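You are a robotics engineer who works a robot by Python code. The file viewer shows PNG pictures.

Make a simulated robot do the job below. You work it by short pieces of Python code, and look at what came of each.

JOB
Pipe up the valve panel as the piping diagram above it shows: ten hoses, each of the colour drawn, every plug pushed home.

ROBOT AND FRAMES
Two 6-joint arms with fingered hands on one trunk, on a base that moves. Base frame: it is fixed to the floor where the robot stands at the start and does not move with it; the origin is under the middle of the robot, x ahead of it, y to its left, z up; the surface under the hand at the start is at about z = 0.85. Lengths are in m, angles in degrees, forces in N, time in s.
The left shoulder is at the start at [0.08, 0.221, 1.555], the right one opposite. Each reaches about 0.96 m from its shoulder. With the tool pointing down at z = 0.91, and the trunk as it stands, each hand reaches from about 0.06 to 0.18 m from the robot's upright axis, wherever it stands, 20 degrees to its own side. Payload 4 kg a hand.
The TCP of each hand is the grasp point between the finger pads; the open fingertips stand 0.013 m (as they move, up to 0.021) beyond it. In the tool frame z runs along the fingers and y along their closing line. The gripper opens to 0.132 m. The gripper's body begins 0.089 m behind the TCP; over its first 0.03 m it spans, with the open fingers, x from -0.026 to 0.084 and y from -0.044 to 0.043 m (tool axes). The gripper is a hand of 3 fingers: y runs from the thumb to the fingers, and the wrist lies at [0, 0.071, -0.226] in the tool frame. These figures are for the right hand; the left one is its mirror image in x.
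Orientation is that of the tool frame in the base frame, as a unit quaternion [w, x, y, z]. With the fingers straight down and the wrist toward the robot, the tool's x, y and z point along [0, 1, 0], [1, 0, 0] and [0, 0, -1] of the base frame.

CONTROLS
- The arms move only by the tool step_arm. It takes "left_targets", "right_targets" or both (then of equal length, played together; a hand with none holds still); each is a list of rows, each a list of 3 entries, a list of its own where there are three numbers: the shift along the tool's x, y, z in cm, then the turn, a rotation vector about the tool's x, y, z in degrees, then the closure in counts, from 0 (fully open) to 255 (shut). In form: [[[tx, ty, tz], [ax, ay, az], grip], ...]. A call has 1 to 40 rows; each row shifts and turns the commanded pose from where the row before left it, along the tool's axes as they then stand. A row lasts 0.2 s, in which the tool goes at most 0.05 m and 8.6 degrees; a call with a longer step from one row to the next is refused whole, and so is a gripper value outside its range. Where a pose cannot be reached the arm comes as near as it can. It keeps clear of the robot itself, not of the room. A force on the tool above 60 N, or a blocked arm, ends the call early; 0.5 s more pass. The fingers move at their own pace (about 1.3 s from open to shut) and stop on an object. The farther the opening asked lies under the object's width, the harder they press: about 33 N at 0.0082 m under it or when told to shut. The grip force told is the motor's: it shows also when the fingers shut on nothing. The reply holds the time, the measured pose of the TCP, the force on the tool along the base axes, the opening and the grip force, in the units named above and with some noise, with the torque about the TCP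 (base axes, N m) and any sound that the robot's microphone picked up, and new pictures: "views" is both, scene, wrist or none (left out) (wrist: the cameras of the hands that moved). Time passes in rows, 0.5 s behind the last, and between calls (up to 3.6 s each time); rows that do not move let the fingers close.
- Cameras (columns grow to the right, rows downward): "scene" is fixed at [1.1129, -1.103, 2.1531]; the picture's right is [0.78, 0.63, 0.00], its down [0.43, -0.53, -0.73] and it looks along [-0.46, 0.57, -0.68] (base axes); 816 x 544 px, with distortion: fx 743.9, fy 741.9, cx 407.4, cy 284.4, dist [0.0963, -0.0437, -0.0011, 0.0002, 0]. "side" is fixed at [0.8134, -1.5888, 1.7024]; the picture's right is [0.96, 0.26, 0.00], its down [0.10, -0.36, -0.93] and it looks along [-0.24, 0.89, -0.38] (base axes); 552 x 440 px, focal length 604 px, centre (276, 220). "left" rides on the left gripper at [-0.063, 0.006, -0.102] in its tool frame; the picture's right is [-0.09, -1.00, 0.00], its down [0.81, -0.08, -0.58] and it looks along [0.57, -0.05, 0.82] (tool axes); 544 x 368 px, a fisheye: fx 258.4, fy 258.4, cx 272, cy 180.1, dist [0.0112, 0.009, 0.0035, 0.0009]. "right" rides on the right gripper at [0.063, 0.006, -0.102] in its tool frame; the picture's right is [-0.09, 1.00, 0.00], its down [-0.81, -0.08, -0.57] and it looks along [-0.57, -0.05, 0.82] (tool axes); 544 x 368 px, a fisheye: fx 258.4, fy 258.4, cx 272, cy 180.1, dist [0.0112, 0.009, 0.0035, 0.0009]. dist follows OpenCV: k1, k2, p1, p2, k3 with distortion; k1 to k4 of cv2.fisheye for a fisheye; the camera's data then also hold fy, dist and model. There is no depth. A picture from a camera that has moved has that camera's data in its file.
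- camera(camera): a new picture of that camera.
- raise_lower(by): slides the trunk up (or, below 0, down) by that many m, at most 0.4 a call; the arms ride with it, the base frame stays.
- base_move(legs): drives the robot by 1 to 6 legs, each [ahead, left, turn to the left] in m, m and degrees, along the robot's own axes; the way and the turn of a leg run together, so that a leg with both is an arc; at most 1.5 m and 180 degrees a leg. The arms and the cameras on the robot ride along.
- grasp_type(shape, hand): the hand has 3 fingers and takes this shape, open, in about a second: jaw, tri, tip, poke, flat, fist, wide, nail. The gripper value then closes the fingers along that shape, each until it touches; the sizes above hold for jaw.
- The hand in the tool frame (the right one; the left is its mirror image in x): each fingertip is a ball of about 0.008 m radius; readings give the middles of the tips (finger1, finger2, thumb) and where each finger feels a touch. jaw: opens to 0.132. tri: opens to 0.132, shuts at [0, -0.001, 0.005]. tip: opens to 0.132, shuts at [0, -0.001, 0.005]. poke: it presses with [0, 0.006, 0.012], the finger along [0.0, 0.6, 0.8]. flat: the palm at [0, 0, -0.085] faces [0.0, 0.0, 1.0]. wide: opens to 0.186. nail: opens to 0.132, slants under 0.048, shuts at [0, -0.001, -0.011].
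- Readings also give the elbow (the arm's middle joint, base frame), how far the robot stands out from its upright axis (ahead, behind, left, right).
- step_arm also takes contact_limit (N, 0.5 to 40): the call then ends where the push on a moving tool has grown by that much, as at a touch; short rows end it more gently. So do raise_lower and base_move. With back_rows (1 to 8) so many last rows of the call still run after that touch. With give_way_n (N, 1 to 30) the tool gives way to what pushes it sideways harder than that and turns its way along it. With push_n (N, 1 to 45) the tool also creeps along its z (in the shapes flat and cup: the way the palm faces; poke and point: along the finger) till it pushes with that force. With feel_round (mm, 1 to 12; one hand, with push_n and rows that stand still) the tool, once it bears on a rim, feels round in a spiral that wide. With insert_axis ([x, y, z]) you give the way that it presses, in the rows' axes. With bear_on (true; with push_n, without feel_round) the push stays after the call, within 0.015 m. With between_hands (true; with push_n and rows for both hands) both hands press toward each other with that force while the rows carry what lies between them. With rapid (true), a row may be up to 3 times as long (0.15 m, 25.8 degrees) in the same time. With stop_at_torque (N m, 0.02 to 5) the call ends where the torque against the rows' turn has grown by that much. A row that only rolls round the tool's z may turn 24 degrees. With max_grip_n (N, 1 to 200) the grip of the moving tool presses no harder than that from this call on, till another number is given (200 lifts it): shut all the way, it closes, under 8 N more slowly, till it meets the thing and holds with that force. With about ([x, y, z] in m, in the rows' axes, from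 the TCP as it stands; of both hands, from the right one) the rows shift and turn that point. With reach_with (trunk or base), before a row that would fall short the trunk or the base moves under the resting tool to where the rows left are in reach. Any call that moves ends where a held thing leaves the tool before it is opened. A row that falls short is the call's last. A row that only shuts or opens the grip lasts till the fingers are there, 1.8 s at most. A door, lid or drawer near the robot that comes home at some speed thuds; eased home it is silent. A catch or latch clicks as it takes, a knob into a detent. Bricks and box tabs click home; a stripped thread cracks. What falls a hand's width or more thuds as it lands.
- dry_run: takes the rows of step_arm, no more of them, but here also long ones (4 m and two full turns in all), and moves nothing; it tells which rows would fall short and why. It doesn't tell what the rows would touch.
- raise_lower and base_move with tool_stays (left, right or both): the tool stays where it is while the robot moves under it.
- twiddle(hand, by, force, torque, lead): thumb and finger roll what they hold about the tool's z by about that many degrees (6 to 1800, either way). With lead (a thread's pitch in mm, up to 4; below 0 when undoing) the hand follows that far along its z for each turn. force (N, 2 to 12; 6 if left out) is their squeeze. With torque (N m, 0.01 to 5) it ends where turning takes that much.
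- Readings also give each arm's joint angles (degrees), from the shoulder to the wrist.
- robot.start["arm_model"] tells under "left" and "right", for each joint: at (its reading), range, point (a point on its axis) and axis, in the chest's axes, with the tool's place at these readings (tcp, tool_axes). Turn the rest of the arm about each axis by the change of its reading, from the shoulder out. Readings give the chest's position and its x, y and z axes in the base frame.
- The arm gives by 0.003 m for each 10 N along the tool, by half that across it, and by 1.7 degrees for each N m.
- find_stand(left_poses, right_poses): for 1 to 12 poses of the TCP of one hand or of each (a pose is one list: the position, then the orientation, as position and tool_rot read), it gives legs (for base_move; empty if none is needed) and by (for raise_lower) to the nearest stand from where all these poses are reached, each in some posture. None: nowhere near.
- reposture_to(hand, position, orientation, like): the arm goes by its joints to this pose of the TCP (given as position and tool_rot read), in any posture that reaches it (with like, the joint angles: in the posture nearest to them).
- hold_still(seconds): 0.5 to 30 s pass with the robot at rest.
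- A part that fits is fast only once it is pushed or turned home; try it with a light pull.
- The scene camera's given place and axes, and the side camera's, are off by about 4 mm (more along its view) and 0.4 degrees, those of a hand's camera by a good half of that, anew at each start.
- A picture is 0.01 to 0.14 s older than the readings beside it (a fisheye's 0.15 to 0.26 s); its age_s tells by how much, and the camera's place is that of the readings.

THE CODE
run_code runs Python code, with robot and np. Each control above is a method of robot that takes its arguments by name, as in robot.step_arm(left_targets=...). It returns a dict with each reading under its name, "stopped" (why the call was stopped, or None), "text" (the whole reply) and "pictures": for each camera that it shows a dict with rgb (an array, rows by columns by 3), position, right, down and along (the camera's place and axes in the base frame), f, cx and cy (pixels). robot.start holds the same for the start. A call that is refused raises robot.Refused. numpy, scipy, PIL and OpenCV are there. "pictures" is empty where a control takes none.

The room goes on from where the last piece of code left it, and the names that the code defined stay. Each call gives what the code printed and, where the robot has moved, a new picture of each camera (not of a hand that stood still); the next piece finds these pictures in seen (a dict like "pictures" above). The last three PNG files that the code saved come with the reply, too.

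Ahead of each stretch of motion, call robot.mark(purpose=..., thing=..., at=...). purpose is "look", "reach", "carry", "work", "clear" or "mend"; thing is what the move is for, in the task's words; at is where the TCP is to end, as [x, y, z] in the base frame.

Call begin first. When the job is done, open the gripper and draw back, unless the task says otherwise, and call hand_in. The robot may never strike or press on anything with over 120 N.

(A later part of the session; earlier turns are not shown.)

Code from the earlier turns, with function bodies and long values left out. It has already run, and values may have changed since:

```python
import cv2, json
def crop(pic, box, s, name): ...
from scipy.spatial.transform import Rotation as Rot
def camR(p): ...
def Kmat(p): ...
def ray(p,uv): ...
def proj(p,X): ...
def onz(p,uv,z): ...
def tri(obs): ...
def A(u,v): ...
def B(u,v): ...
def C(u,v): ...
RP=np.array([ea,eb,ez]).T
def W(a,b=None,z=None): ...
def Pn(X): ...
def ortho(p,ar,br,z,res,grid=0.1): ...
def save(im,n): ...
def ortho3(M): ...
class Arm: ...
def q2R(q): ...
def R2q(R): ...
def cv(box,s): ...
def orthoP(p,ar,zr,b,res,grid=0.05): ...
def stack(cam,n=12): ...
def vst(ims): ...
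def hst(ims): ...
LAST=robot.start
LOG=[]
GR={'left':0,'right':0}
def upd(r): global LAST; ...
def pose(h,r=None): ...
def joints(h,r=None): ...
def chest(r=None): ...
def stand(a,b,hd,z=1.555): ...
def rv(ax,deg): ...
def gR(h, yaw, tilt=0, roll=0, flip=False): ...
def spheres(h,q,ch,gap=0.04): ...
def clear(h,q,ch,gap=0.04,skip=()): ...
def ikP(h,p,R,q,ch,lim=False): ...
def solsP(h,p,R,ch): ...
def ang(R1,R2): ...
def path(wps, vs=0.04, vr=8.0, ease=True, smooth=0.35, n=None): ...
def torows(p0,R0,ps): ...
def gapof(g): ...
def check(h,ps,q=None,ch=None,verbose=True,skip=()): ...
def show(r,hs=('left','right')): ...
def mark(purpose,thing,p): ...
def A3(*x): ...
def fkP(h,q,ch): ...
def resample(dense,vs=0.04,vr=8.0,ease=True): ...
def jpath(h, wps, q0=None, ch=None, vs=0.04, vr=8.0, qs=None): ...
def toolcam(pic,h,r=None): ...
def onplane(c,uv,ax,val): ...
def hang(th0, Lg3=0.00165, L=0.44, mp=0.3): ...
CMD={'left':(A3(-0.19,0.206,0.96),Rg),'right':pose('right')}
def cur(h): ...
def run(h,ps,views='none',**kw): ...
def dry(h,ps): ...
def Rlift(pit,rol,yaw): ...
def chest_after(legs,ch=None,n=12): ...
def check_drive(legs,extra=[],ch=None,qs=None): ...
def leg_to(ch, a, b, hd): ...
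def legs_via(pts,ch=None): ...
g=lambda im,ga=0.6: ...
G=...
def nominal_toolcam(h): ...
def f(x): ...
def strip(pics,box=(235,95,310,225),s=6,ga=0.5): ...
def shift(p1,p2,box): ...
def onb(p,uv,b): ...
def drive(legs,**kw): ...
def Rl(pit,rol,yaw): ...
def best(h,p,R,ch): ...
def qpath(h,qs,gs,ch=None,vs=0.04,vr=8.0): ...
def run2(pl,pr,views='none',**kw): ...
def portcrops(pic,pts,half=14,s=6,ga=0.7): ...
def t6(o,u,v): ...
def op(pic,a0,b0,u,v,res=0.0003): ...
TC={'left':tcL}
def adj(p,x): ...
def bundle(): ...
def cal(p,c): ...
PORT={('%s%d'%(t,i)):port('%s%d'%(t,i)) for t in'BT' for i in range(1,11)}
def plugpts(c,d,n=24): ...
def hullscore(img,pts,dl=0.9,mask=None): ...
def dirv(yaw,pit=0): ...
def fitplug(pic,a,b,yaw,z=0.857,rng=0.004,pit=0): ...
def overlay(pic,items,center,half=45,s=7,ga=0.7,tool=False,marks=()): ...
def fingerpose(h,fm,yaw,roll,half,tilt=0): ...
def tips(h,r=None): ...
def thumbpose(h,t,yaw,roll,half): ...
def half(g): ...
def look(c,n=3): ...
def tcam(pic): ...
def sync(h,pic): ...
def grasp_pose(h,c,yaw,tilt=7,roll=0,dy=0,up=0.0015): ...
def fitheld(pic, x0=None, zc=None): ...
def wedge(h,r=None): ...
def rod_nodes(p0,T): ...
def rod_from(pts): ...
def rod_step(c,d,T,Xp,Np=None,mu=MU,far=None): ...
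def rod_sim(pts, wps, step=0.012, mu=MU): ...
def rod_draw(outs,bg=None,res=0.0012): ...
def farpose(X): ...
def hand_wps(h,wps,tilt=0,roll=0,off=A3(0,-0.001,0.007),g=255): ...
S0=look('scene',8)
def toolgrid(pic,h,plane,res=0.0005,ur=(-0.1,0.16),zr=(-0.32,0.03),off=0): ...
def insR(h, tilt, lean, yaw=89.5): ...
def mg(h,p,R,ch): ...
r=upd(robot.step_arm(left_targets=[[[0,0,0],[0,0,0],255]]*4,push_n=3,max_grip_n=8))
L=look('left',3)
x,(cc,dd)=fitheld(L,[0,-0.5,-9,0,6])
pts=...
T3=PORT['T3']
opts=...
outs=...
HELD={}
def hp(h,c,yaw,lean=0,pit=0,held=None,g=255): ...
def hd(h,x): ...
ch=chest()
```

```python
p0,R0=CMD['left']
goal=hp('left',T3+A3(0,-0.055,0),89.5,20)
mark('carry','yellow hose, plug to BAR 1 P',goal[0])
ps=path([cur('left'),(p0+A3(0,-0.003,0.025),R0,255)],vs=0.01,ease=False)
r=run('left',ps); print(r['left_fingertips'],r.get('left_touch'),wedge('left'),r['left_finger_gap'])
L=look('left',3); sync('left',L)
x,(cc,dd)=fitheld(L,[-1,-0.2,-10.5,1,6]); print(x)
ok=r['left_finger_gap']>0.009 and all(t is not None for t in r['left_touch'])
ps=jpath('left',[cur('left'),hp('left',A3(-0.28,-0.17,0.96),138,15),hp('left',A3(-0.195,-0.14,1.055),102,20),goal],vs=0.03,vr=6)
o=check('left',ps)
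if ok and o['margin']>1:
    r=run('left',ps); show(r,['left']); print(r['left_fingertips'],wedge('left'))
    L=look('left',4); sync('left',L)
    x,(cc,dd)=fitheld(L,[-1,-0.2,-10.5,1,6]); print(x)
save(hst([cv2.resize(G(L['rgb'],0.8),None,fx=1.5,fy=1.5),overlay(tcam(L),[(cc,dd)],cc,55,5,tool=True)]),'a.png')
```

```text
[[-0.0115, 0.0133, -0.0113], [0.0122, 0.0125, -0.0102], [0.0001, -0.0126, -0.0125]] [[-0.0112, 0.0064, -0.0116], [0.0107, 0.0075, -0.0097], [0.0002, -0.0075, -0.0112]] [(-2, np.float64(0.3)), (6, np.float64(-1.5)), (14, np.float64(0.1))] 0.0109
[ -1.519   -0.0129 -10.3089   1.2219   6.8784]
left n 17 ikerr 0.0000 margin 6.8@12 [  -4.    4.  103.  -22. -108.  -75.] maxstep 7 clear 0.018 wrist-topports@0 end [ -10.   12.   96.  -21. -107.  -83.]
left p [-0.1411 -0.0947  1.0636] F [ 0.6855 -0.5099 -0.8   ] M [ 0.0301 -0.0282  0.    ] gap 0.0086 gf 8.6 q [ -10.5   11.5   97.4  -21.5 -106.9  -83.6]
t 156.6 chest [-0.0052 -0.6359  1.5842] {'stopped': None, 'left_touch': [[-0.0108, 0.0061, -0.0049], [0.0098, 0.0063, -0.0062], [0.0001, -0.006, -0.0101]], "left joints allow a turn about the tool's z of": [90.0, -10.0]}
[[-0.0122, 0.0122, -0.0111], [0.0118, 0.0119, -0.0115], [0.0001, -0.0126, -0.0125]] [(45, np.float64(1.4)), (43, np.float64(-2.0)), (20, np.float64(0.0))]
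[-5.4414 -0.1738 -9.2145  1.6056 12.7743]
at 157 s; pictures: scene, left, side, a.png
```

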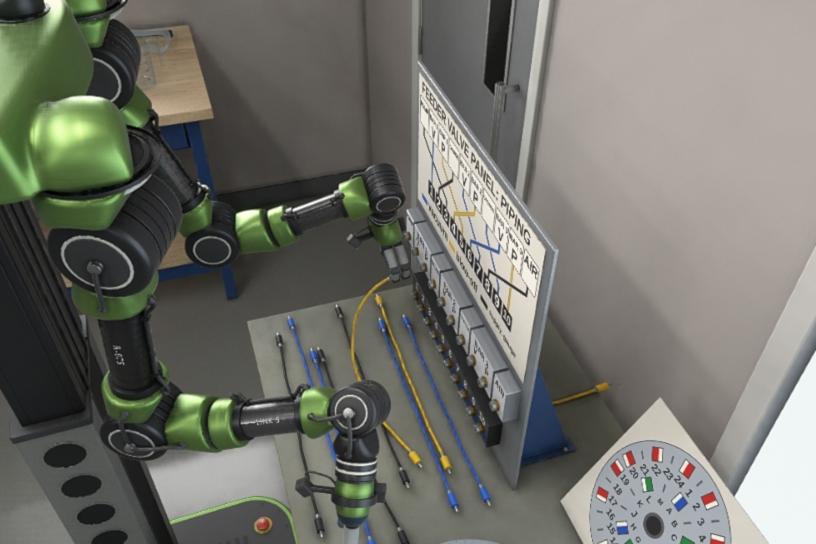

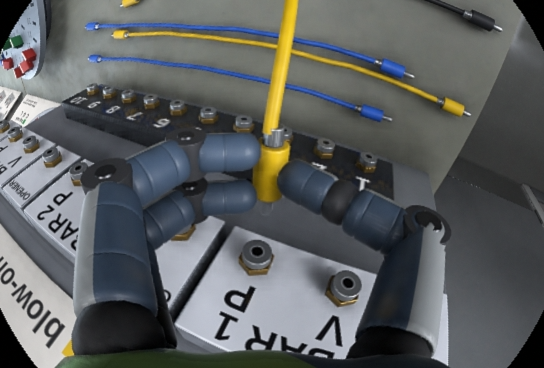

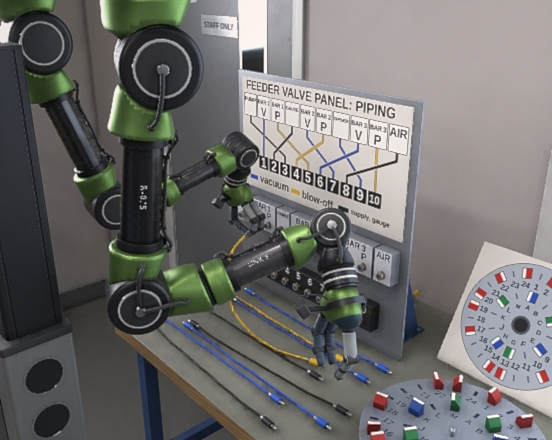

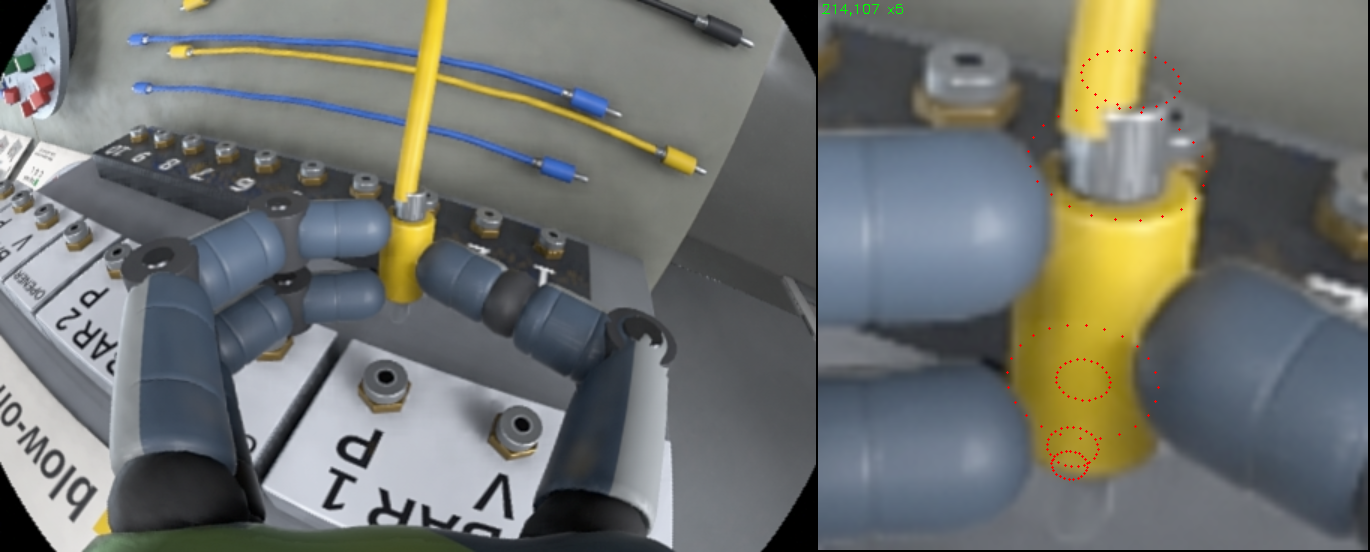

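```python
res=[]
for x0 in([1,0,-3,1,3],[0,0,-6,1,0],[2,0,0,1,6]):
    x,(cc,dd)=fitheld(L,x0); print(x); res.append(overlay(tcam(L),[(cc,dd)],A3(0,0,-0.005),45,6,ga=0.6,tool=True))
save(hst(res),'a.png')
save(hst([overlay(tcam(L),[],A3(0,0,-0.005),45,10,ga=0.5,tool=True)]+portcrops(L,[(k,PORT[k]) for k in('T3','T2')],20,10)),'b.png')
```

```text
[-1.8222 -0.675  -1.517   5.5416  8.4897]
[-0.5523 -0.2369 -5.9157  5.2339 -0.7355]
[ 0.7327 -0.9427  1.7494  8.2824  9.5867]
at 157 s; pictures: a.png, b.png
```

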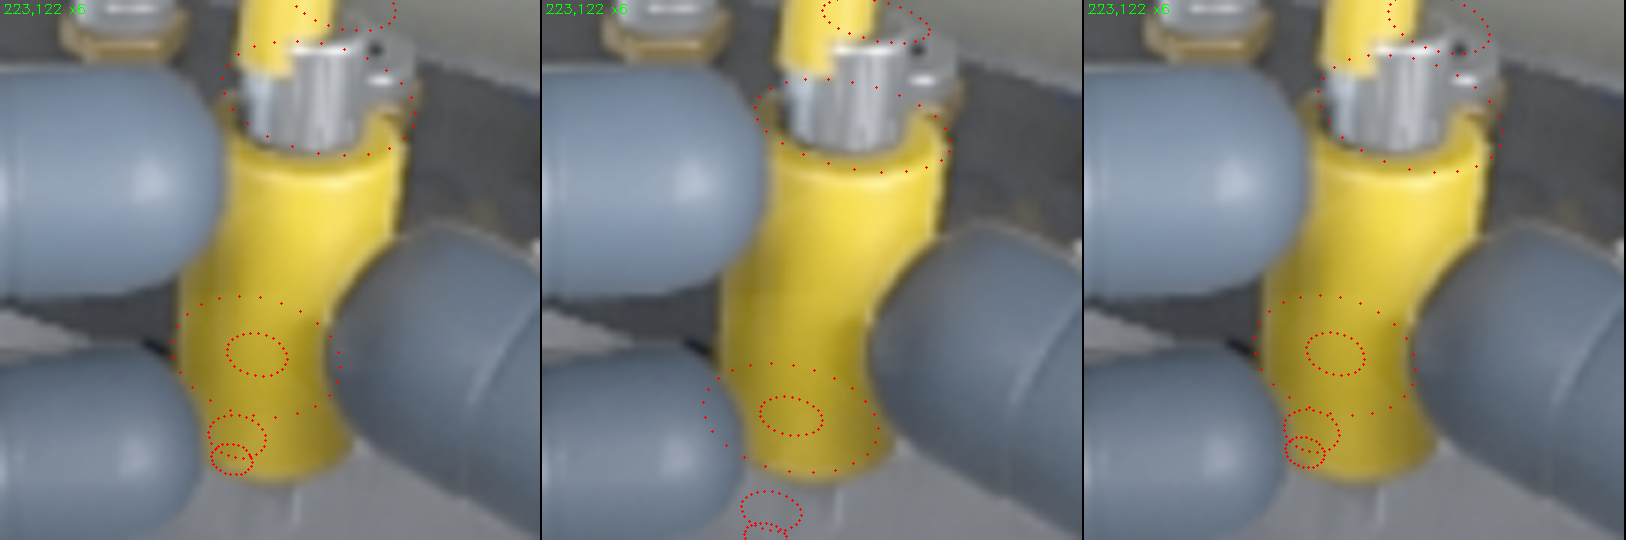

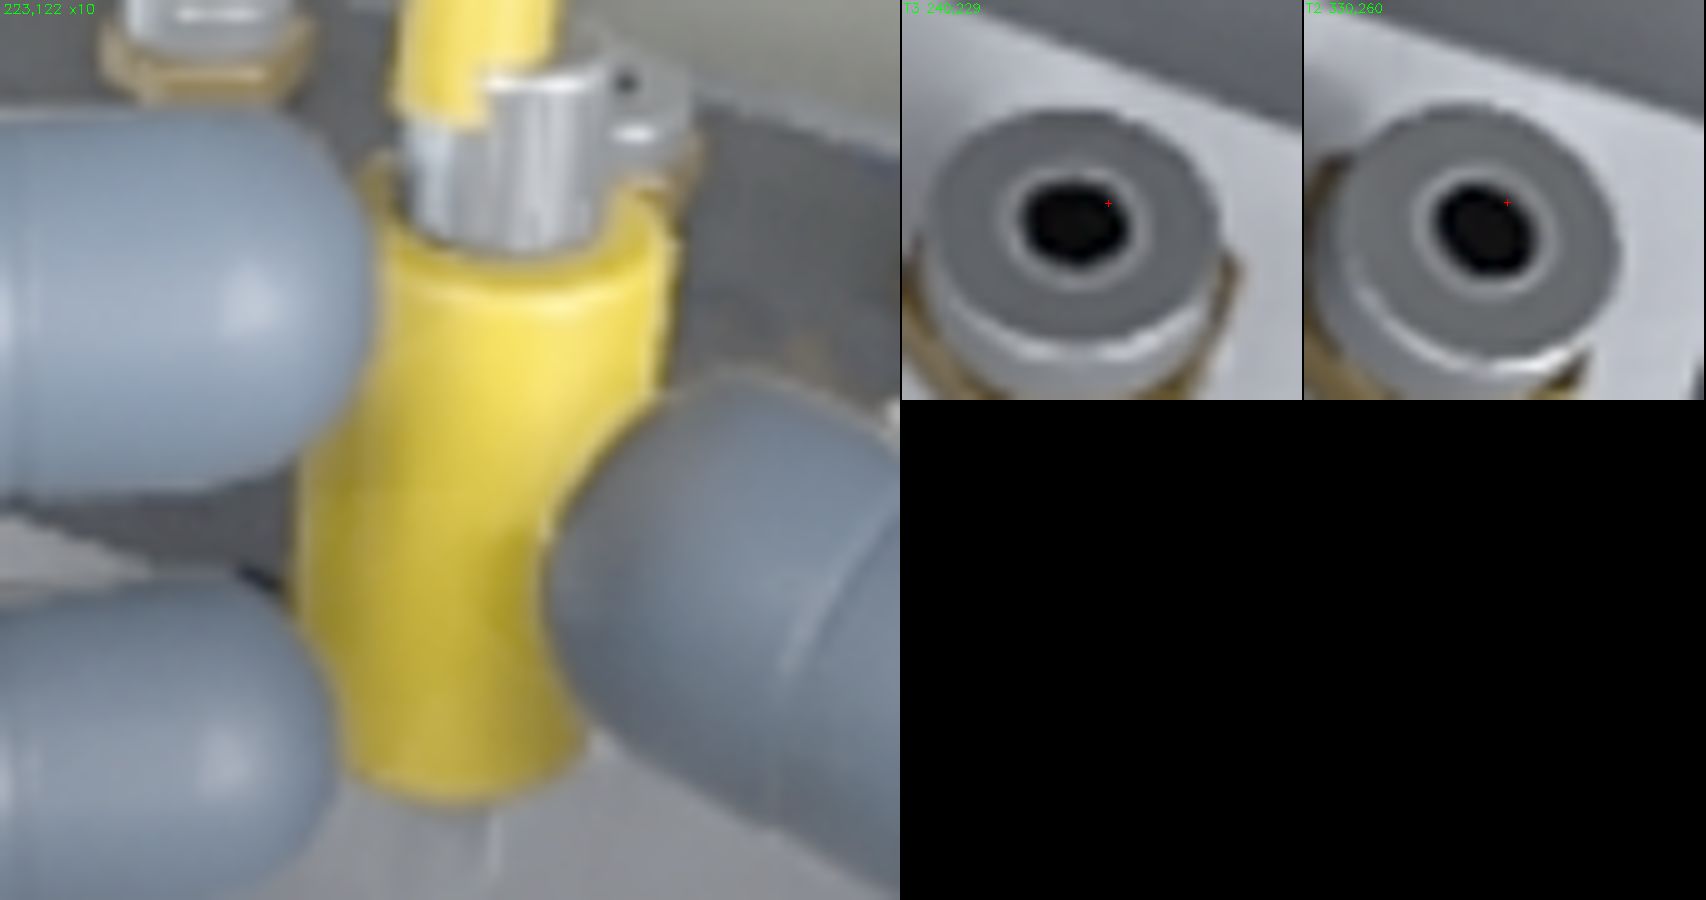

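```python
def look2(h,n=6):
    rs=[robot.camera(camera=h) for i in range(n)]; upd(rs[-1])
    ps=[r['pictures'][h] for r in rs]; raw=dict(ps[-1]); raw['rgb']=np.clip(np.mean([q['rgb'].astype(float) for q in ps],0),0,255).astype(np.uint8)
    raw['position']=np.mean([q['position'] for q in ps],0); Rm=ortho3(np.mean([camR(q) for q in ps],0)); raw['right'],raw['down'],raw['along']=Rm
    p=cal(raw,h); p['name']=h; Rt=ortho3(camR(raw).T@camR(TC[h])); p['tcp']=(Pn(raw['position']-Rt@TC[h]['position']),RP.T@Rt)
    p['tips']=np.mean([r[h+'_fingertips'] for r in rs],0); T=[r.get(h+'_touch') or [None]*3 for r in rs]
    p['touch']=[np.mean([t[i] for t in T if t[i] is not None],0) if any(t[i] is not None for t in T) else None for i in range(3)]
    p['rs']=rs; return p
L=look2('left',6)
for r in L['rs']: print(r['clock'],r['left_fingertips'],r['left_touch'],r['left_finger_gap'],np.round(r['pictures']['left']['position'],4))
print(L['tips'],L['touch'])
```

```text
Traceback (most recent call last):
  File "code76", line 9, in <module>
    L=look2('left',6)
  File "code76", line 6, in look2
    p['tips']=np.mean([r[h+'_fingertips'] for r in rs],0); T=[r.get(h+'_touch') or [None]*3 for r in rs]
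                       ~^^^^^^^^^^^^^^^^^
KeyError: 'left_fingertips'
at 157 s; pictures: none, as the robot has not moved
```

```python
print(LAST['text']); print(LAST.keys()); LOG.pop(); LAST=LOG[-1]; print(LAST['text'])
```

```text
taken
dict_keys(['stopped', 'text', 'taken', 'pictures'])
clock: 156.6
left_position: [0.3591, -0.1952, 1.0636]
left_tool_rot: [0.129, 0.858, 0.481, 0.125]
left_contact_force: [0.3, -0.8, -0.8]
left_moment: [0.01, -0.04, 0.0]
left_finger_gap: 0.0086
left_grasp_force: 8.6
left_shape: nail
left_fingertips: [[-0.0122, 0.0122, -0.0111], [0.0118, 0.0119, -0.0115], [0.0001, -0.0126, -0.0125]]
left_touch: [[-0.0108, 0.0061, -0.0049], [0.0098, 0.0063, -0.0062], [0.0001, -0.006, -0.0101]]
left_joint angles: [-10.5, 11.5, 0.0, 97.4, -21.5, -106.9, -83.6]
left_elbow: [0.1118, -0.4565, 1.2241]
right_position: [0.6712, -0.6988, 1.0599]
right_tool_rot: [-0.05, -0.34, 0.939, -0.023]
right_contact_force: [0.5, -0.6, -0.3]
right_moment: [0.02, 0.01, 0.01]
right_finger_gap: 0.0286
right_grasp_force: 0.0
right_shape: jaw
right_fingertips: [[0.0124, 0.0211, 0.0044], [-0.0115, 0.0214, 0.0052], [0.0001, -0.0223, 0.0039]]
right_joint angles: [25.7, -14.9, 0.0, 123.3, -42.3, -103.5, -112.1]
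right_elbow: [0.3593, -0.8076, 1.2126]
left joints allow a turn about the tool's z of: [90.0, -10.0]
trunk travel left (down, up): [-0.838, 0.002]
robot x, y, heading: [0.1793, -0.7264, 57.8]
stands out: [0.57, 0.29, 0.304, 0.47]
chest position: [0.1801, -0.7237, 1.5842]
chest axes: [[0.5327, 0.8463, -0.0016], [-0.8463, 0.5327, 0.0004], [0.0012, 0.0011, 1.0]]
at 157 s; pictures: none, as the robot has not moved
```

```python
from scipy.ndimage import map_coordinates
from scipy.optimize import minimize, least_squares
def look2(h,n=5):
    ps=[robot.camera(camera=h)['pictures'][h] for i in range(n)]; raw=dict(ps[-1]); raw['rgb']=np.clip(np.mean([q['rgb'].astype(float) for q in ps],0),0,255).astype(np.uint8)
    raw['position']=np.mean([q['position'] for q in ps],0); Rm=ortho3(np.mean([camR(q) for q in ps],0)); raw['right'],raw['down'],raw['along']=Rm
    p=cal(raw,h); p['name']=h; Rt=ortho3(camR(raw).T@camR(TC[h])); p['tcp']=(Pn(raw['position']-Rt@TC[h]['position']),RP.T@Rt)
    p['tips']=np.array(LAST[h+'_fingertips']); p['touch']=LAST.get(h+'_touch'); p['shape']=LAST[h+'_shape']; p['spread']=np.std([q['position'] for q in ps],0); return p
def fmask(pic,grow=0.0012):
    tc=tcam(pic); m=np.zeros(pic['rgb'].shape[:2],np.uint8)
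    for t in pic['tips']:
        s=np.sign(t[1]); dv=A3(0,s*0.03,-0.015) if pic['shape']=='nail' else A3(0,s*0.02,-0.028)
        for u in np.linspace(0,1,12):
            X=t+dv*u; uv=proj(tc,X); rr=tc['f']*(0.008+grow)/np.linalg.norm(X-tc['position'])
            cv2.circle(m,(int(round(uv[0]*16)),int(round(uv[1]*16))),int(rr*16),1,-1,8,4)
    return m
def edges(cam,c,d,F=lambda X:X):
    # sample points (3D), a second point that lies outward, weight, kind
    o=cam['position'] if F is not W else Pn(cam['position'])
    v=o-c; v=v-d*(v@d); D=np.linalg.norm(v); v/=D; u=np.cross(d,v); P=[];Q=[];K=[]
    def rad(t): return np.cos(t)*v+np.sin(t)*u
    def side(r,s0,s1,n,k):
        t0=np.arccos(r/D)
        for sg in(1,-1):
            for s in np.linspace(s0,s1,n): P.append(c+s*d+r*rad(sg*t0));Q.append(c+s*d+(r+.001)*rad(sg*t0));K.append(k)
    def arc(r,s,t0,t1,n,k):
        for t in np.radians(np.linspace(t0,t1,n)): P.append(c+s*d+r*rad(t));Q.append(None);K.append(k)
    side(0.007,-0.0115,0.0115,20,'side'); side(0.0025,0.020,0.0235,4,'pin'); side(0.0043,-0.020,-0.016,4,'fer')
    arc(0.0068,0.0127,-65,65,20,'front'); arc(0.0068,-0.0127,95,140,6,'rear'); arc(0.0068,-0.0127,-95,-140,6,'rear'); arc(0.0043,-0.013,-75,75,12,'ferb'); arc(0.002,0.0257,-70,70,6,'tip')
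    P=np.array(P); uv=proj(cam,F(P)); K=np.array(K)
    N=np.zeros_like(uv); isq=np.array([q is not None for q in Q]); N[isq]=proj(cam,F(np.array([q for q in Q if q is not None])))-uv[isq]
    for k in('front','rear','ferb','tip'):
        i=np.where(K==k)[0]
        for j in([i] if k!='rear' else [i[:6],i[6:]]):
            t=np.gradient(uv[j],axis=0); N[j]=np.c_[t[:,1],-t[:,0]]
    return uv,N/np.linalg.norm(N,axis=1)[:,None],K
WK=dict(side=1,pin=1.2,fer=0.7,front=1,rear=1,ferb=1,tip=1.2)
def fit2(pic,x0,zs=None,ps=None,verbose=False):
    h=pic['name']; tc=tcam(pic); img=G(pic['rgb'],0.6).astype(float); m=cv2.GaussianBlur(fmask(pic).astype(np.float32),(0,0),0.7)
    sm=lambda Q:np.array([map_coordinates(img[...,k],[Q[:,1],Q[:,0]],order=1,mode='nearest') for k in range(3)]).T
    x=np.array(x0,float); x0=x.copy()
    for dl in(2.5,1.5,0.8):
        uv,N,K=edges(tc,*hd(h,x)); w=np.array([WK[k] for k in K])*(1-map_coordinates(m,[uv[:,1],uv[:,0]],order=1))
        def f(x):
            uv,N,K=edges(tc,*hd(h,x)); e=np.sqrt(np.linalg.norm(sm(uv+dl*N)-sm(uv-dl*N),axis=1))
            return -(w*e).sum()/w.sum()+(0.5*((x[2]-x0[2])/zs)**2*0.1 if zs else 0)+(0.5*((x[4]-x0[4])/ps)**2*0.1 if ps else 0)
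        s=minimize(f,x,method='Nelder-Mead',options=dict(initial_simplex=np.vstack([x,x+np.diag([.7,.5,.9,1.5,3])*dl/1.5]),xatol=.03,fatol=1e-3,maxfev=400)); x=s.x
    return x,-s.fun
def ov2(pic,x,half=45,s=6,ga=0.55,marks=()):
    h=pic['name']; tc=tcam(pic); c,d=hd(h,x); uv=proj(tc,c+0.006*d); x0=int(uv[0]-half);y0=int(uv[1]-half)
    im=cv2.resize(G(pic['rgb'],ga)[y0:y0+2*half,x0:x0+2*half],None,fx=s,fy=s,interpolation=cv2.INTER_CUBIC)
    uv,N,K=edges(tc,c,d); m=fmask(pic)
    for q in uv:
        col=(0,255,255) if m[int(round(q[1])),int(round(q[0]))] else (255,0,0); q=(q-[x0,y0]+.5)*s-.5; cv2.circle(im,(int(round(q[0])),int(round(q[1]))),1,col,-1)
    for X in marks:
        q=(proj(pic,W(X))-[x0,y0]+.5)*s-.5; cv2.drawMarker(im,(int(round(q[0])),int(round(q[1]))),(0,255,0),cv2.MARKER_CROSS,11,1)
    cv2.putText(im,'%d,%d x%d %s'%(x0,y0,s,np.round(x,1)),(3,13),0,0.45,(0,255,0),1); return im
L=look2('left'); print(L['spread']); res=[]
for z in(-12,-10,-8,-6,-4):
    x,sc=fit2(L,[(z+8)*0.7+1,0,z,1.5,-3],zs=0.2); print(z,x,sc); res.append(ov2(L,x))
x,sc=fit2(L,[1,0,-8,1.5,-3]); print(x,sc); res.append(ov2(L,x))
save(vst([hst(res[:3]),hst(res[3:])]),'a.png')
```

```text
[0. 0. 0.]
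-12 [ -3.5219  -0.0319 -12.006    1.4184   7.1889] 6.027616815550814
-10 [-2.0216 -0.2152 -9.99    2.7512  5.6829] 6.008748270678652
-8 [-0.7664 -0.2678 -8.0158  4.5833  3.2748] 6.02549715872071
-6 [ 0.4335 -0.3812 -6.0476  5.3118  1.8874] 5.909585015741282
-4 [ 2.1196 -0.5752 -4.0545  6.2352 -2.5571] 5.657922552433533
[ -2.4815  -0.1746 -10.6739   2.1095   6.1456] 5.982468342213701
at 157 s; pictures: a.png
```

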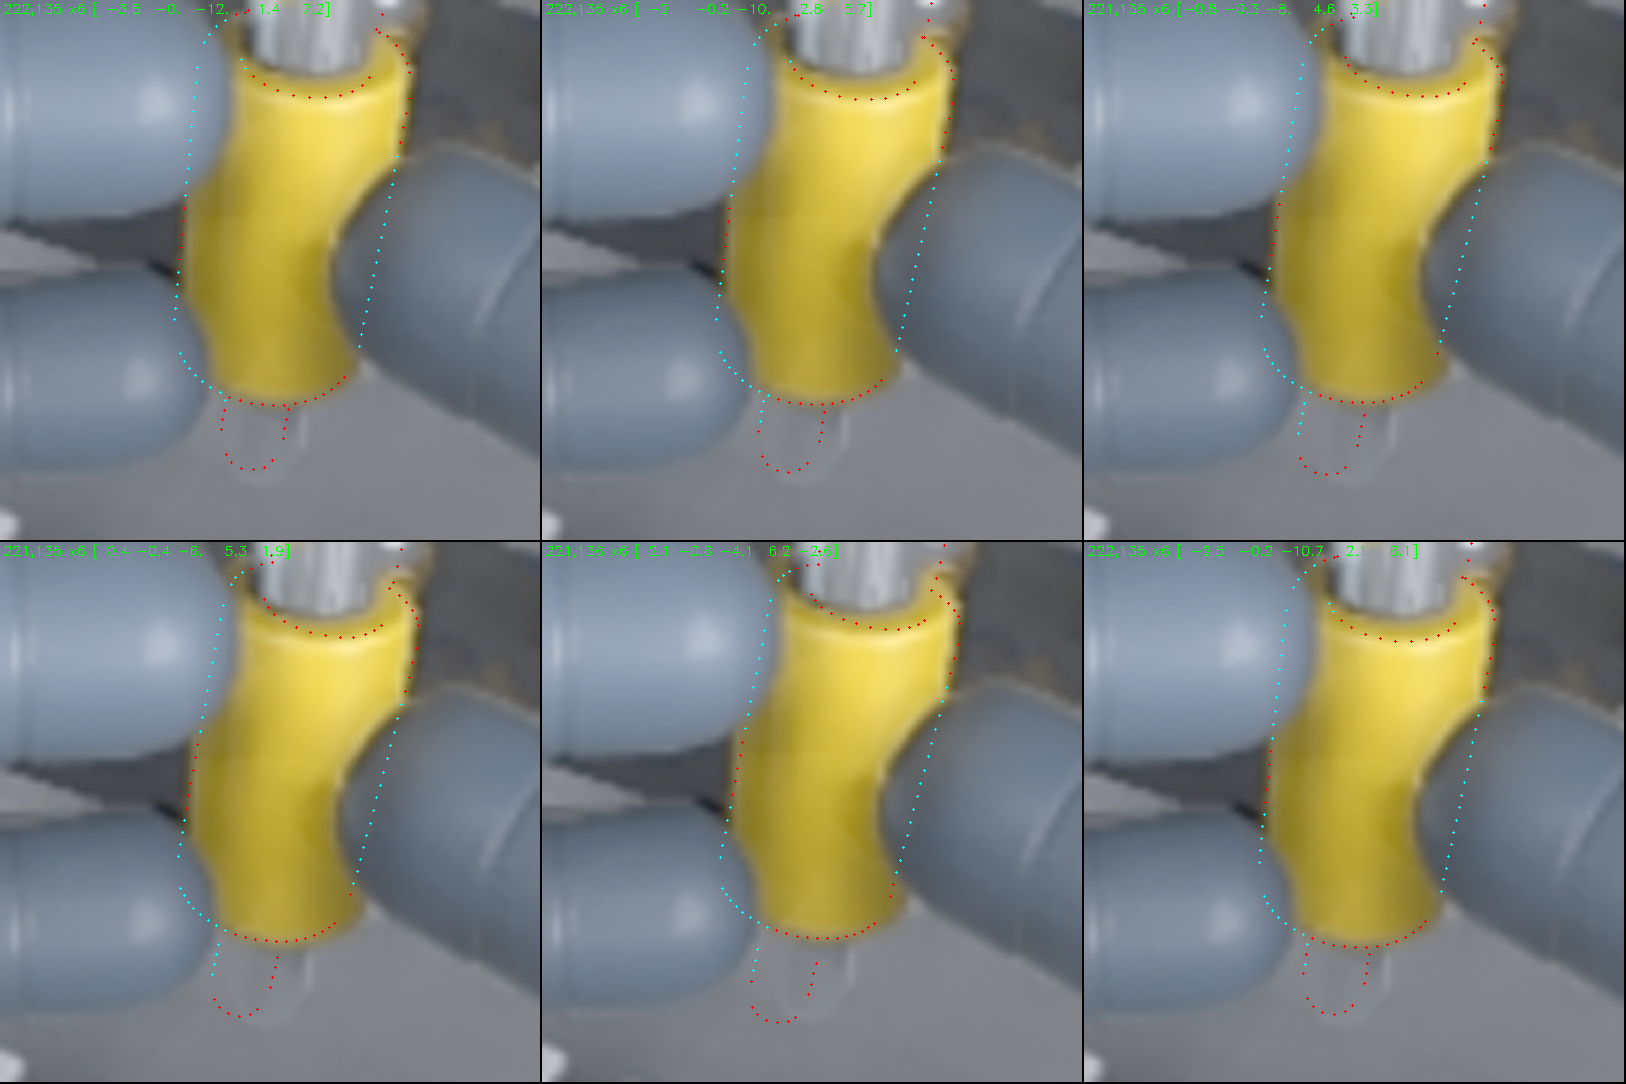

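```python
def curves(cam,c,d):
    o=cam['position']; v=o-c; v=v-d*(v@d); D=np.linalg.norm(v); v/=D; u=np.cross(d,v)
    rad=lambda t:np.cos(t)[:,None]*v+np.sin(t)[:,None]*u; T=np.radians(np.linspace(-100,100,101)); C={}
    for nm,r,s0,s1 in(('side',0.007,-0.014,0.014),('pin',0.0025,0.013,0.026),('fer',0.0043,-0.021,-0.013)):
        t0=np.arccos(r/D); C[nm]=[c+np.linspace(s0,s1,30)[:,None]*d+r*rad(np.full(30,sg*t0)) for sg in(1,-1)]
    C['front']=[c+0.0127*d+0.0068*rad(T)]; C['rim']=[c-0.0127*d+0.0068*rad(T*1.7)]; C['ferb']=[c-0.013*d+0.0043*rad(T)]; C['tip']=[c+0.0257*d+0.002*rad(T)]
    return {k:[proj(cam,x) for x in v] for k,v in C.items()}
def pdist(q,Cs):
    best=None
    for P in Cs:
        A,B=P[:-1],P[1:]; e=B-A; t=np.clip(((q-A)*e).sum(1)/(e*e).sum(1),0,1); D=q-(A+t[:,None]*e); n=np.linalg.norm(D,axis=1); i=n.argmin()
        v=n[i]*np.sign(e[i,0]*D[i,1]-e[i,1]*D[i,0])
        if best is None or abs(v)<abs(best): best=v
    return best
def fitman(pic,picks,org,s,x0,zs=3):
    h=pic['name']; tc=tcam(pic)
    def f(x):
        C=curves(tc,*hd(h,x)); return np.r_[[pdist((np.array(q)+.5)/s-.5+org,C[k])/0.4 for k,v in picks.items() for q in v],(x[2]-x0[2])/zs]
    o=least_squares(f,x0,diff_step=None,x_scale=[1,1,1,2,2]); return o.x,np.sqrt(np.diag(np.linalg.inv(o.jac.T@o.jac))),np.round(o.fun*0.4,1)
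pk=dict(side=[(303,470),(297,520),(292,570),(678,250),(670,320),(662,380)],front=[(360,775),(400,795),(450,803),(500,798),(550,778),(583,750)],ferb=[(420,222),(460,248),(520,257),(570,245),(600,222)],rim=[(420,285),(470,303),(530,308),(590,298)],pin=[(398,850),(497,840)],tip=[(440,928)])
for z in(-8,-11):
    x,sd,rs=fitman(L,pk,np.array([223,122]),10,[0,0,z,0,0]); print(x,sd,rs)
save(ov2(L,x,50,9),'a.png')
def hole(pic,X,rr=9):
    uv=proj(pic,W(X)); g_=pic['rgb'].astype(float).mean(2); D=np.linalg.norm(W(X)-pic['position']); r0=pic['f']*0.003/D
    for it in range(4):
        x0,y0=int(round(uv[0])),int(round(uv[1])); n=int(r0*1.9)+1; s=g_[y0-n:y0+n+1,x0-n:x0+n+1]; yy,xx=np.mgrid[y0-n:y0+n+1,x0-n:x0+n+1]
        ins=np.hypot(xx-uv[0],yy-uv[1])<r0*(1.8 if it<2 else 1.45); lo,hi=s[ins].min(),np.percentile(s[ins],80); w=np.clip(((lo+hi)/2+0.2*(hi-lo)-s)/(0.4*(hi-lo)),0,1)*ins
        uv=np.array([(w*xx).sum(),(w*yy).sum()])/w.sum()
    return uv,w.sum()
for k in('T2','T3','B1','B2','B4','B5','B6','B7'):
    uv,ar=hole(L,PORT[k]); print(k,uv,uv-proj(L,W(PORT[k])),round(ar,1),(onb(L,uv,PORT[k][1])-PORT[k])*1000)
```

```text
[ -6.1606  -0.2545 -14.6969  -1.2167   5.7366] [0.505  0.0669 0.6954 0.2556 0.5956] [-0.1  0.3  0.7  0.  -0.1 -0.2  0.  -0.2 -0.1  0.1  0.5  0.7  1.1  0.2 -0.1  0.1  0.4  0.2 -0.5 -0.6 -0.5 -1.1 -0.1 -0.6 -0.9]
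[ -6.285   -0.2442 -14.8687  -1.2399   5.8654] [0.5019 0.0666 0.6915 0.2547 0.5917] [-0.2  0.3  0.6  0.1 -0.1 -0.1  0.  -0.2 -0.1  0.1  0.5  0.7  1.   0.1 -0.2  0.1  0.4  0.2 -0.4 -0.6 -0.5 -1.  -0.  -0.6 -0.5]
T2 [347.6012 282.6592] [-2.3002  2.8871] 76.2 [ 1.007  -0.      2.3624]
T3 [256.8338 250.9291] [-3.3318  2.1116] 76.0 [1.2107 0.     2.2158]
B1 [368.4332 156.0455] [-2.666   0.7336] 12.4 [2.6627 0.     2.9655]
B2 [325.6539 142.1163] [-3.1165  0.35  ] 13.2 [2.7657 0.     2.4248]
B4 [243.5549 118.5343] [-3.5542 -0.0181] 11.1 [ 3.2833 -0.      1.8129]
B5 [207.7708 109.444 ] [-3.6392 -0.1379] 11.1 [ 3.8358 -0.      1.5499]
B6 [176.7732 101.932 ] [-3.4353 -0.3902] 9.5 [4.6367 0.     0.8095]
B7 [151.2141  96.4883] [-2.2008 -0.0308] 4.8 [2.9822 0.     1.0244]
at 157 s; pictures: a.png
```

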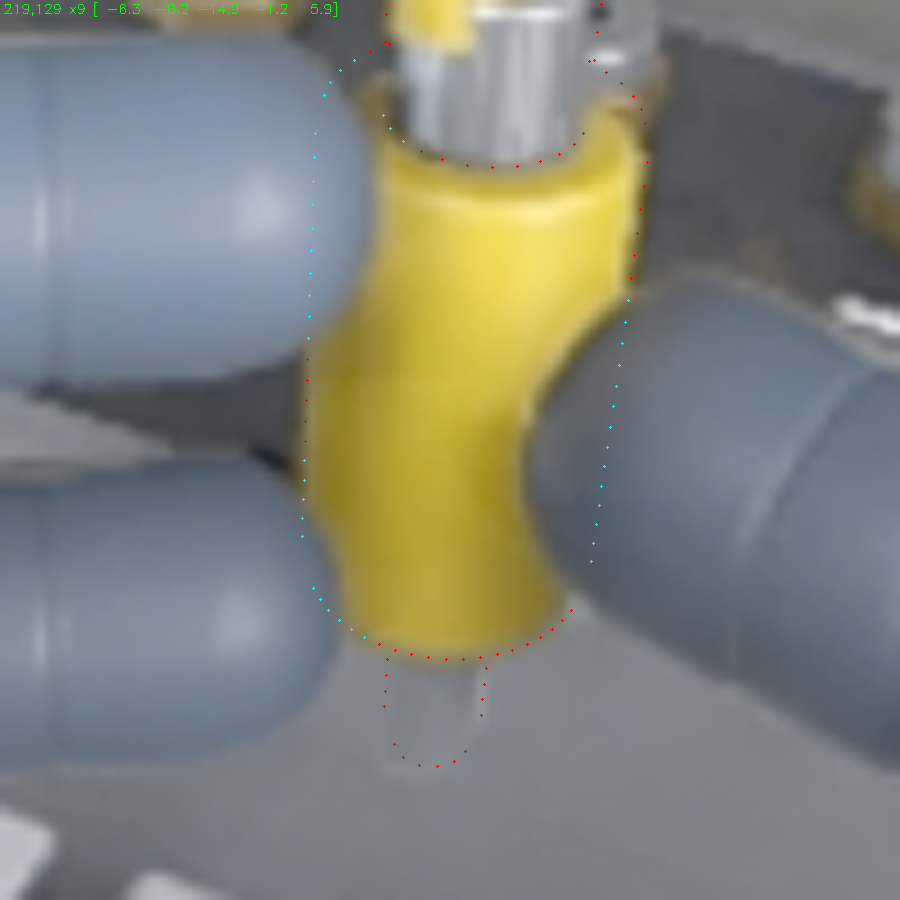

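```python
def fitman2(pic,picks,org,s,x0):
    h=pic['name']; tc=tcam(pic)
    def f(v):
        x=np.r_[v[0],v[1],x0[2],v[2],v[3]]; c,d=hd(h,x); C=curves(tc,c,d); out=[]; cen=proj(tc,c)
        for k,vv in picks.items():
            for q in vv:
                q=(np.array(q)+.5)/s-.5+org
                if k in('side','front'): q=q-v[4]*(q-cen)/np.linalg.norm(q-cen)
                out.append(pdist(q,C[k])/0.4)
        return np.r_[out,v[4]/1.0]
    o=least_squares(f,np.r_[x0[0],x0[1],x0[3],x0[4],0.3]); v=o.x; return np.r_[v[0],v[1],x0[2],v[2],v[3]],v[4],np.round(o.fun*0.4,1)
for z in(-10,-8,-6,-4):
    x,bl,rs=fitman2(L,pk,np.array([223,122]),10,[0,0,z,0,0]); c_,d_=hd('left',x); print(x,round(bl,2),np.round(np.sqrt((rs**2).mean()),2),'tip',(c_+0.026*d_)*1000)
S1=look('scene',8); D1=look('side',8); Rr=look('right',6)
x,bl,rs=fitman2(L,pk,np.array([223,122]),10,[0,0,-7.5,0,0]); c_,d_=hd('left',x); pt,Rt=L['tcp']; cw,dw=pt+Rt@c_,Rt@d_
print(cw,dw)
save(hst([overlay(P_,[(cw,dw)],cw,hf,sc_,marks=[PORT[k] for k in('T2','T3','T4')]) for P_,hf,sc_ in((S1,26,11),(D1,22,13))]),'a.png')
```

```text
[ -3.0313  -0.5558 -10.      -0.9175   3.1662] 0.95 0.53 tip [22.9257 -0.9715 -8.564 ]
[-1.69   -0.6872 -8.     -0.7703  2.0237] 1.32 0.56 tip [24.2915 -1.0365 -7.0819]
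[-0.3435 -0.8243 -6.     -0.593   0.8489] 1.68 0.62 tip [25.6523 -1.0934 -5.6148]
[ 1.0007 -0.967  -4.     -0.4137 -0.3369] 2.03 0.66 tip [26.9996 -1.1548 -4.1529]
[-0.1437 -0.0987  1.0709] [-0.0421  0.9973  0.0596]
at 157 s; pictures: a.png
```

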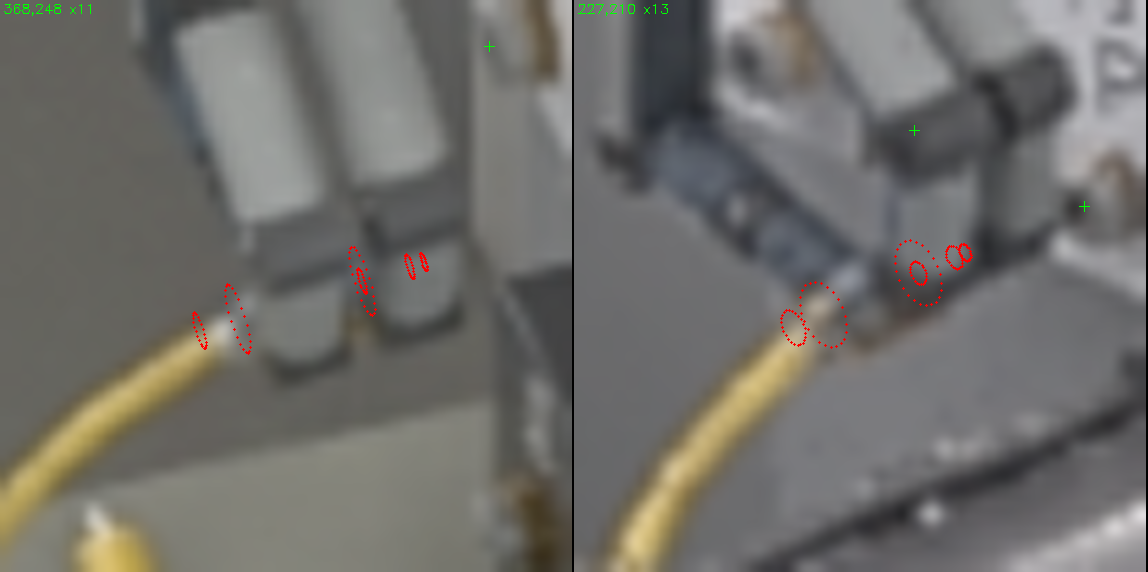

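```python
def tp(h,X,tipt,tilt,lean,yh=0,g=255,yaw=89.5):
    R=hp(h,A3(0,0,0),yaw,lean,0,hd(h,[0,0,0,yh,tilt]))[1]; return (np.array(X)-R@np.array(tipt),R,g)
AX=dirv(89.5)
def locate(pic,names,D0=A3(0,0,0),sb=0.002):
    U={k:hole(pic,PORT[k]+D0)[0] for k in names}
    f=lambda D:np.r_[np.concatenate([(proj(pic,W(PORT[k]+D))-U[k])/0.3 for k in names]),(D[1]-D0[1])/sb]
    o=least_squares(f,D0,x_scale=0.001); return o.x,np.round(o.fun[:-1]*0.3,1),U
Dl,rs,U=locate(L,['T2','T3']); print(Dl*1000,rs)
tipt=A3(0.0246,-0.001,-0.0067); H3=PORT['T3']+Dl
for tl in(3,4.5,6):
    w=tp('left',H3+0.013*AX,tipt,tl,20,-0.7); q=best('left',w[0],w[1],chest()); print(tl,np.round(q),clear('left',q,chest(),0.012,skip=(('finger','topports'),('tip','topports'))),clear('left',q,chest(),0.012,skip=('topports','topblk')))
```

```text
[ 1.1102 -0.4289  2.5596] [ 0.  -0.1 -0.   0.1]
3 [  -9.   20.   86.  -21. -105.  -87.] (np.float64(-0.0032347178944821565), 'finger', 'topblk') (np.float64(0.012081405986077612), 'wrist', 'panel')
4.5 [ -10.   19.   87.  -21. -105.  -86.] (np.float64(-0.002940904563795376), 'finger', 'topblk') (np.float64(0.01776271968299327), 'wrist', 'panel')
6 [ -10.   18.   88.  -21. -104.  -85.] (np.float64(-0.0026426119002720717), 'finger', 'topblk') (np.float64(0.023424385363212327), 'wrist', 'panel')
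at 157 s; pictures: none, as the robot has not moved
```

```python
w=tp('left',H3-0.005*AX,tipt,4.5,20,-0.7)
mark('carry','yellow hose, plug to BAR 1 P',w[0])
ps=path([cur('left'),w],vs=0.01)
r=run('left',ps); show(r,['left']); print(r['left_fingertips'],wedge('left'))
L=look2('left'); sync('left',L); pt,Rt=L['tcp']
Dl,rs,U=locate(L,['T2','T3'],Dl); print(Dl*1000,rs); H3=PORT['T3']+Dl
print('tip-hole',(pt+Rt@tipt-H3)*1000)
save(ov2(L,[-1.4,-0.7,-7.5,-0.7,1.8],55,8,marks=[H3,pt+Rt@tipt]),'a.png')
```

```text
left p [-0.1409 -0.0665  1.0685] F [0.3904 0.1326 0.3   ] M [0.0222 0.0024 0.03  ] gap 0.0086 gf 7.9 q [  -9.9   16.1   91.9  -21.4 -105.8  -85.5]
t 158.1 chest [-0.0058 -0.6363  1.5856] {'stopped': None, 'left_touch': [[-0.0112, 0.0065, -0.0052], [0.0098, 0.0061, -0.0058], [0.0009, -0.0057, -0.0099]], "left joints allow a turn about the tool's z of": [90.0, -10.0]}
[[-0.0122, 0.0122, -0.0111], [0.0118, 0.0119, -0.0115], [0.0001, -0.0126, -0.0125]] [(46, np.float64(1.0)), (45, np.float64(-2.0)), (21, np.float64(0.8))]
[-1.1412 -0.1838  3.7671] [-0.   0.2  0.1 -0.2]
tip-hole [ 2.1955 -4.0555 -0.8256]
at 158 s; pictures: scene, left, side, a.png
```

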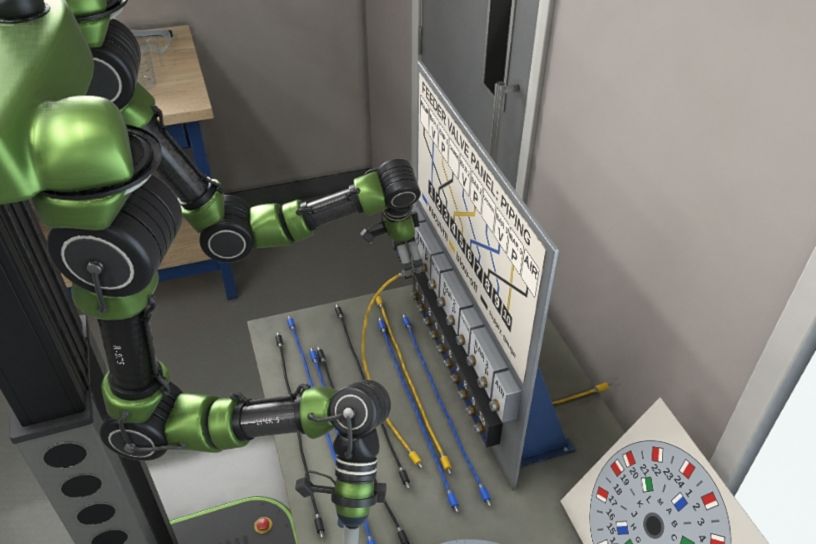

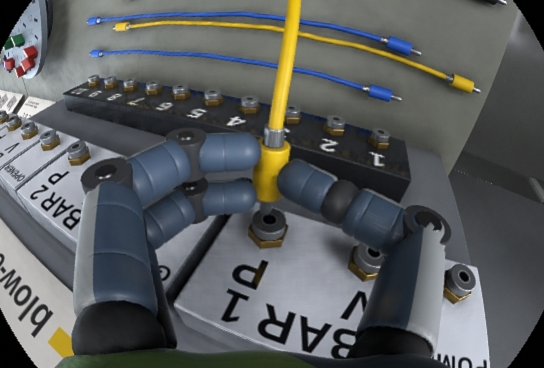

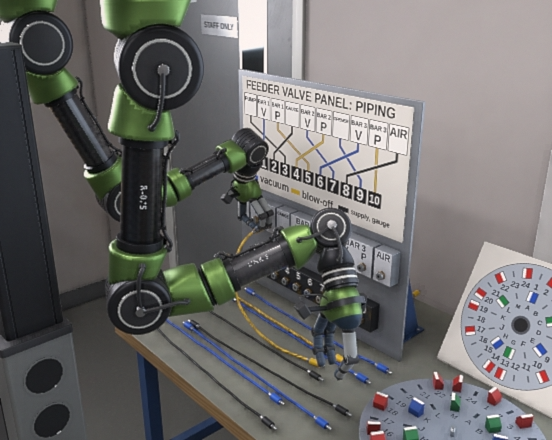

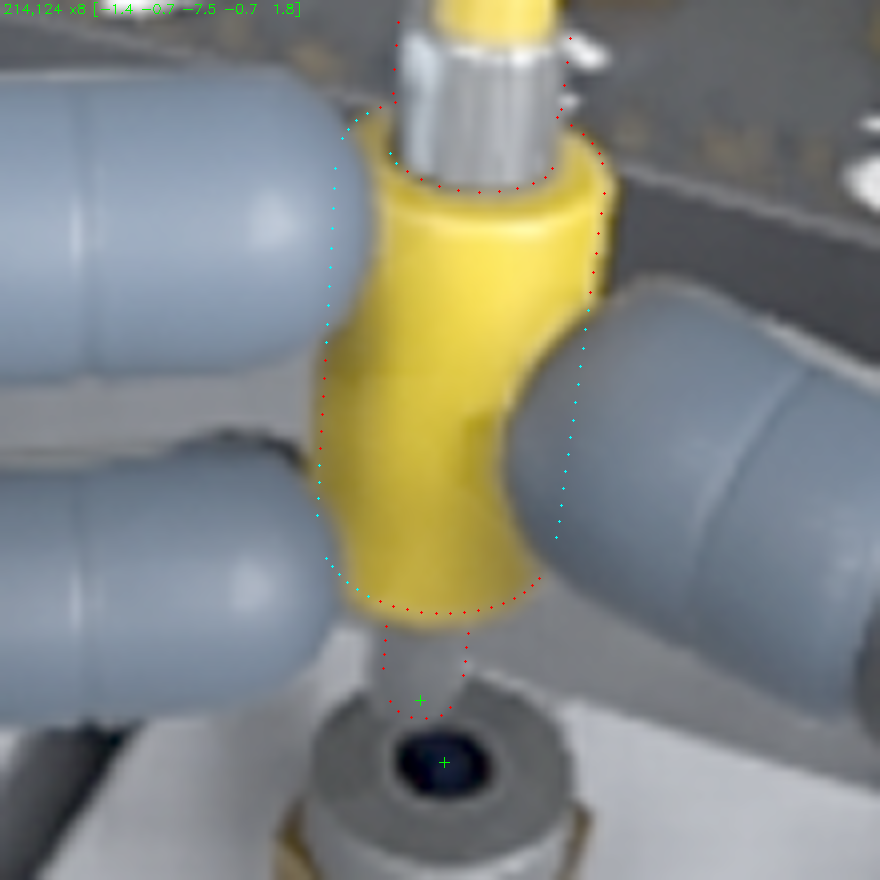

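```python
e=pt+Rt@tipt-H3; lat=e-AX*(e@AX); p1=pt-lat+AX*0.0015
mark('work','yellow hose, push plug into BAR 1 P',pt-e+AX*0.013)
ps=[(p1,Rt,255),(p1,Rt,255)]+[(p1+AX*s,Rt,255) for s in np.arange(0.002,0.0165,0.002)]
r=run('left',ps,contact_limit=5); show(r,['left']); print(r['left_fingertips'],wedge('left'))
L=look2('left'); sync('left',L); pt,Rt=L['tcp']; print('tip-hole',(pt+Rt@tipt-H3)*1000)
save(ov2(L,[-1.4,-0.7,-7.5,-0.7,1.8],55,8,marks=[H3,pt+Rt@tipt]),'a.png')
```

```text
left p [-0.1419 -0.06    1.0681] F [-0.6127 -0.1569 -0.8   ] M [-0.0078  0.0306  0.    ] gap 0.0083 gf 8.1 q [  -9.5   17.3   90.2  -21.3 -105.4  -85.7]
t 160.1 chest [-0.0059 -0.6357  1.5856] {'stopped': "stopped in row 8 (left hand): the force on the tool changed by as much as was asked; the commanded pose now lies on the row's line, as far along as the tool got", 'left_touch': [[-0.0068, 0.0057, -0.0047], [0.009, 0.0057, -0.0056], [0.0006, -0.0066, -0.0089]], "left joints allow a turn about the tool's z of": [80.0, -10.0], 'stopped in row 8 (left hand)': "the force on the tool changed by as much as was asked; the commanded pose now lies on the row's line, as far along as the tool got"}
[[-0.0117, 0.0104, -0.0124], [0.0118, 0.0119, -0.0115], [-0.0006, -0.0114, -0.0127]] [(59, np.float64(4.9)), (44, np.float64(-2.8)), (38, np.float64(1.2))]
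tip-hole [ 1.0146  3.9136 -1.6658]
at 160 s; pictures: scene, left, side, a.png
```

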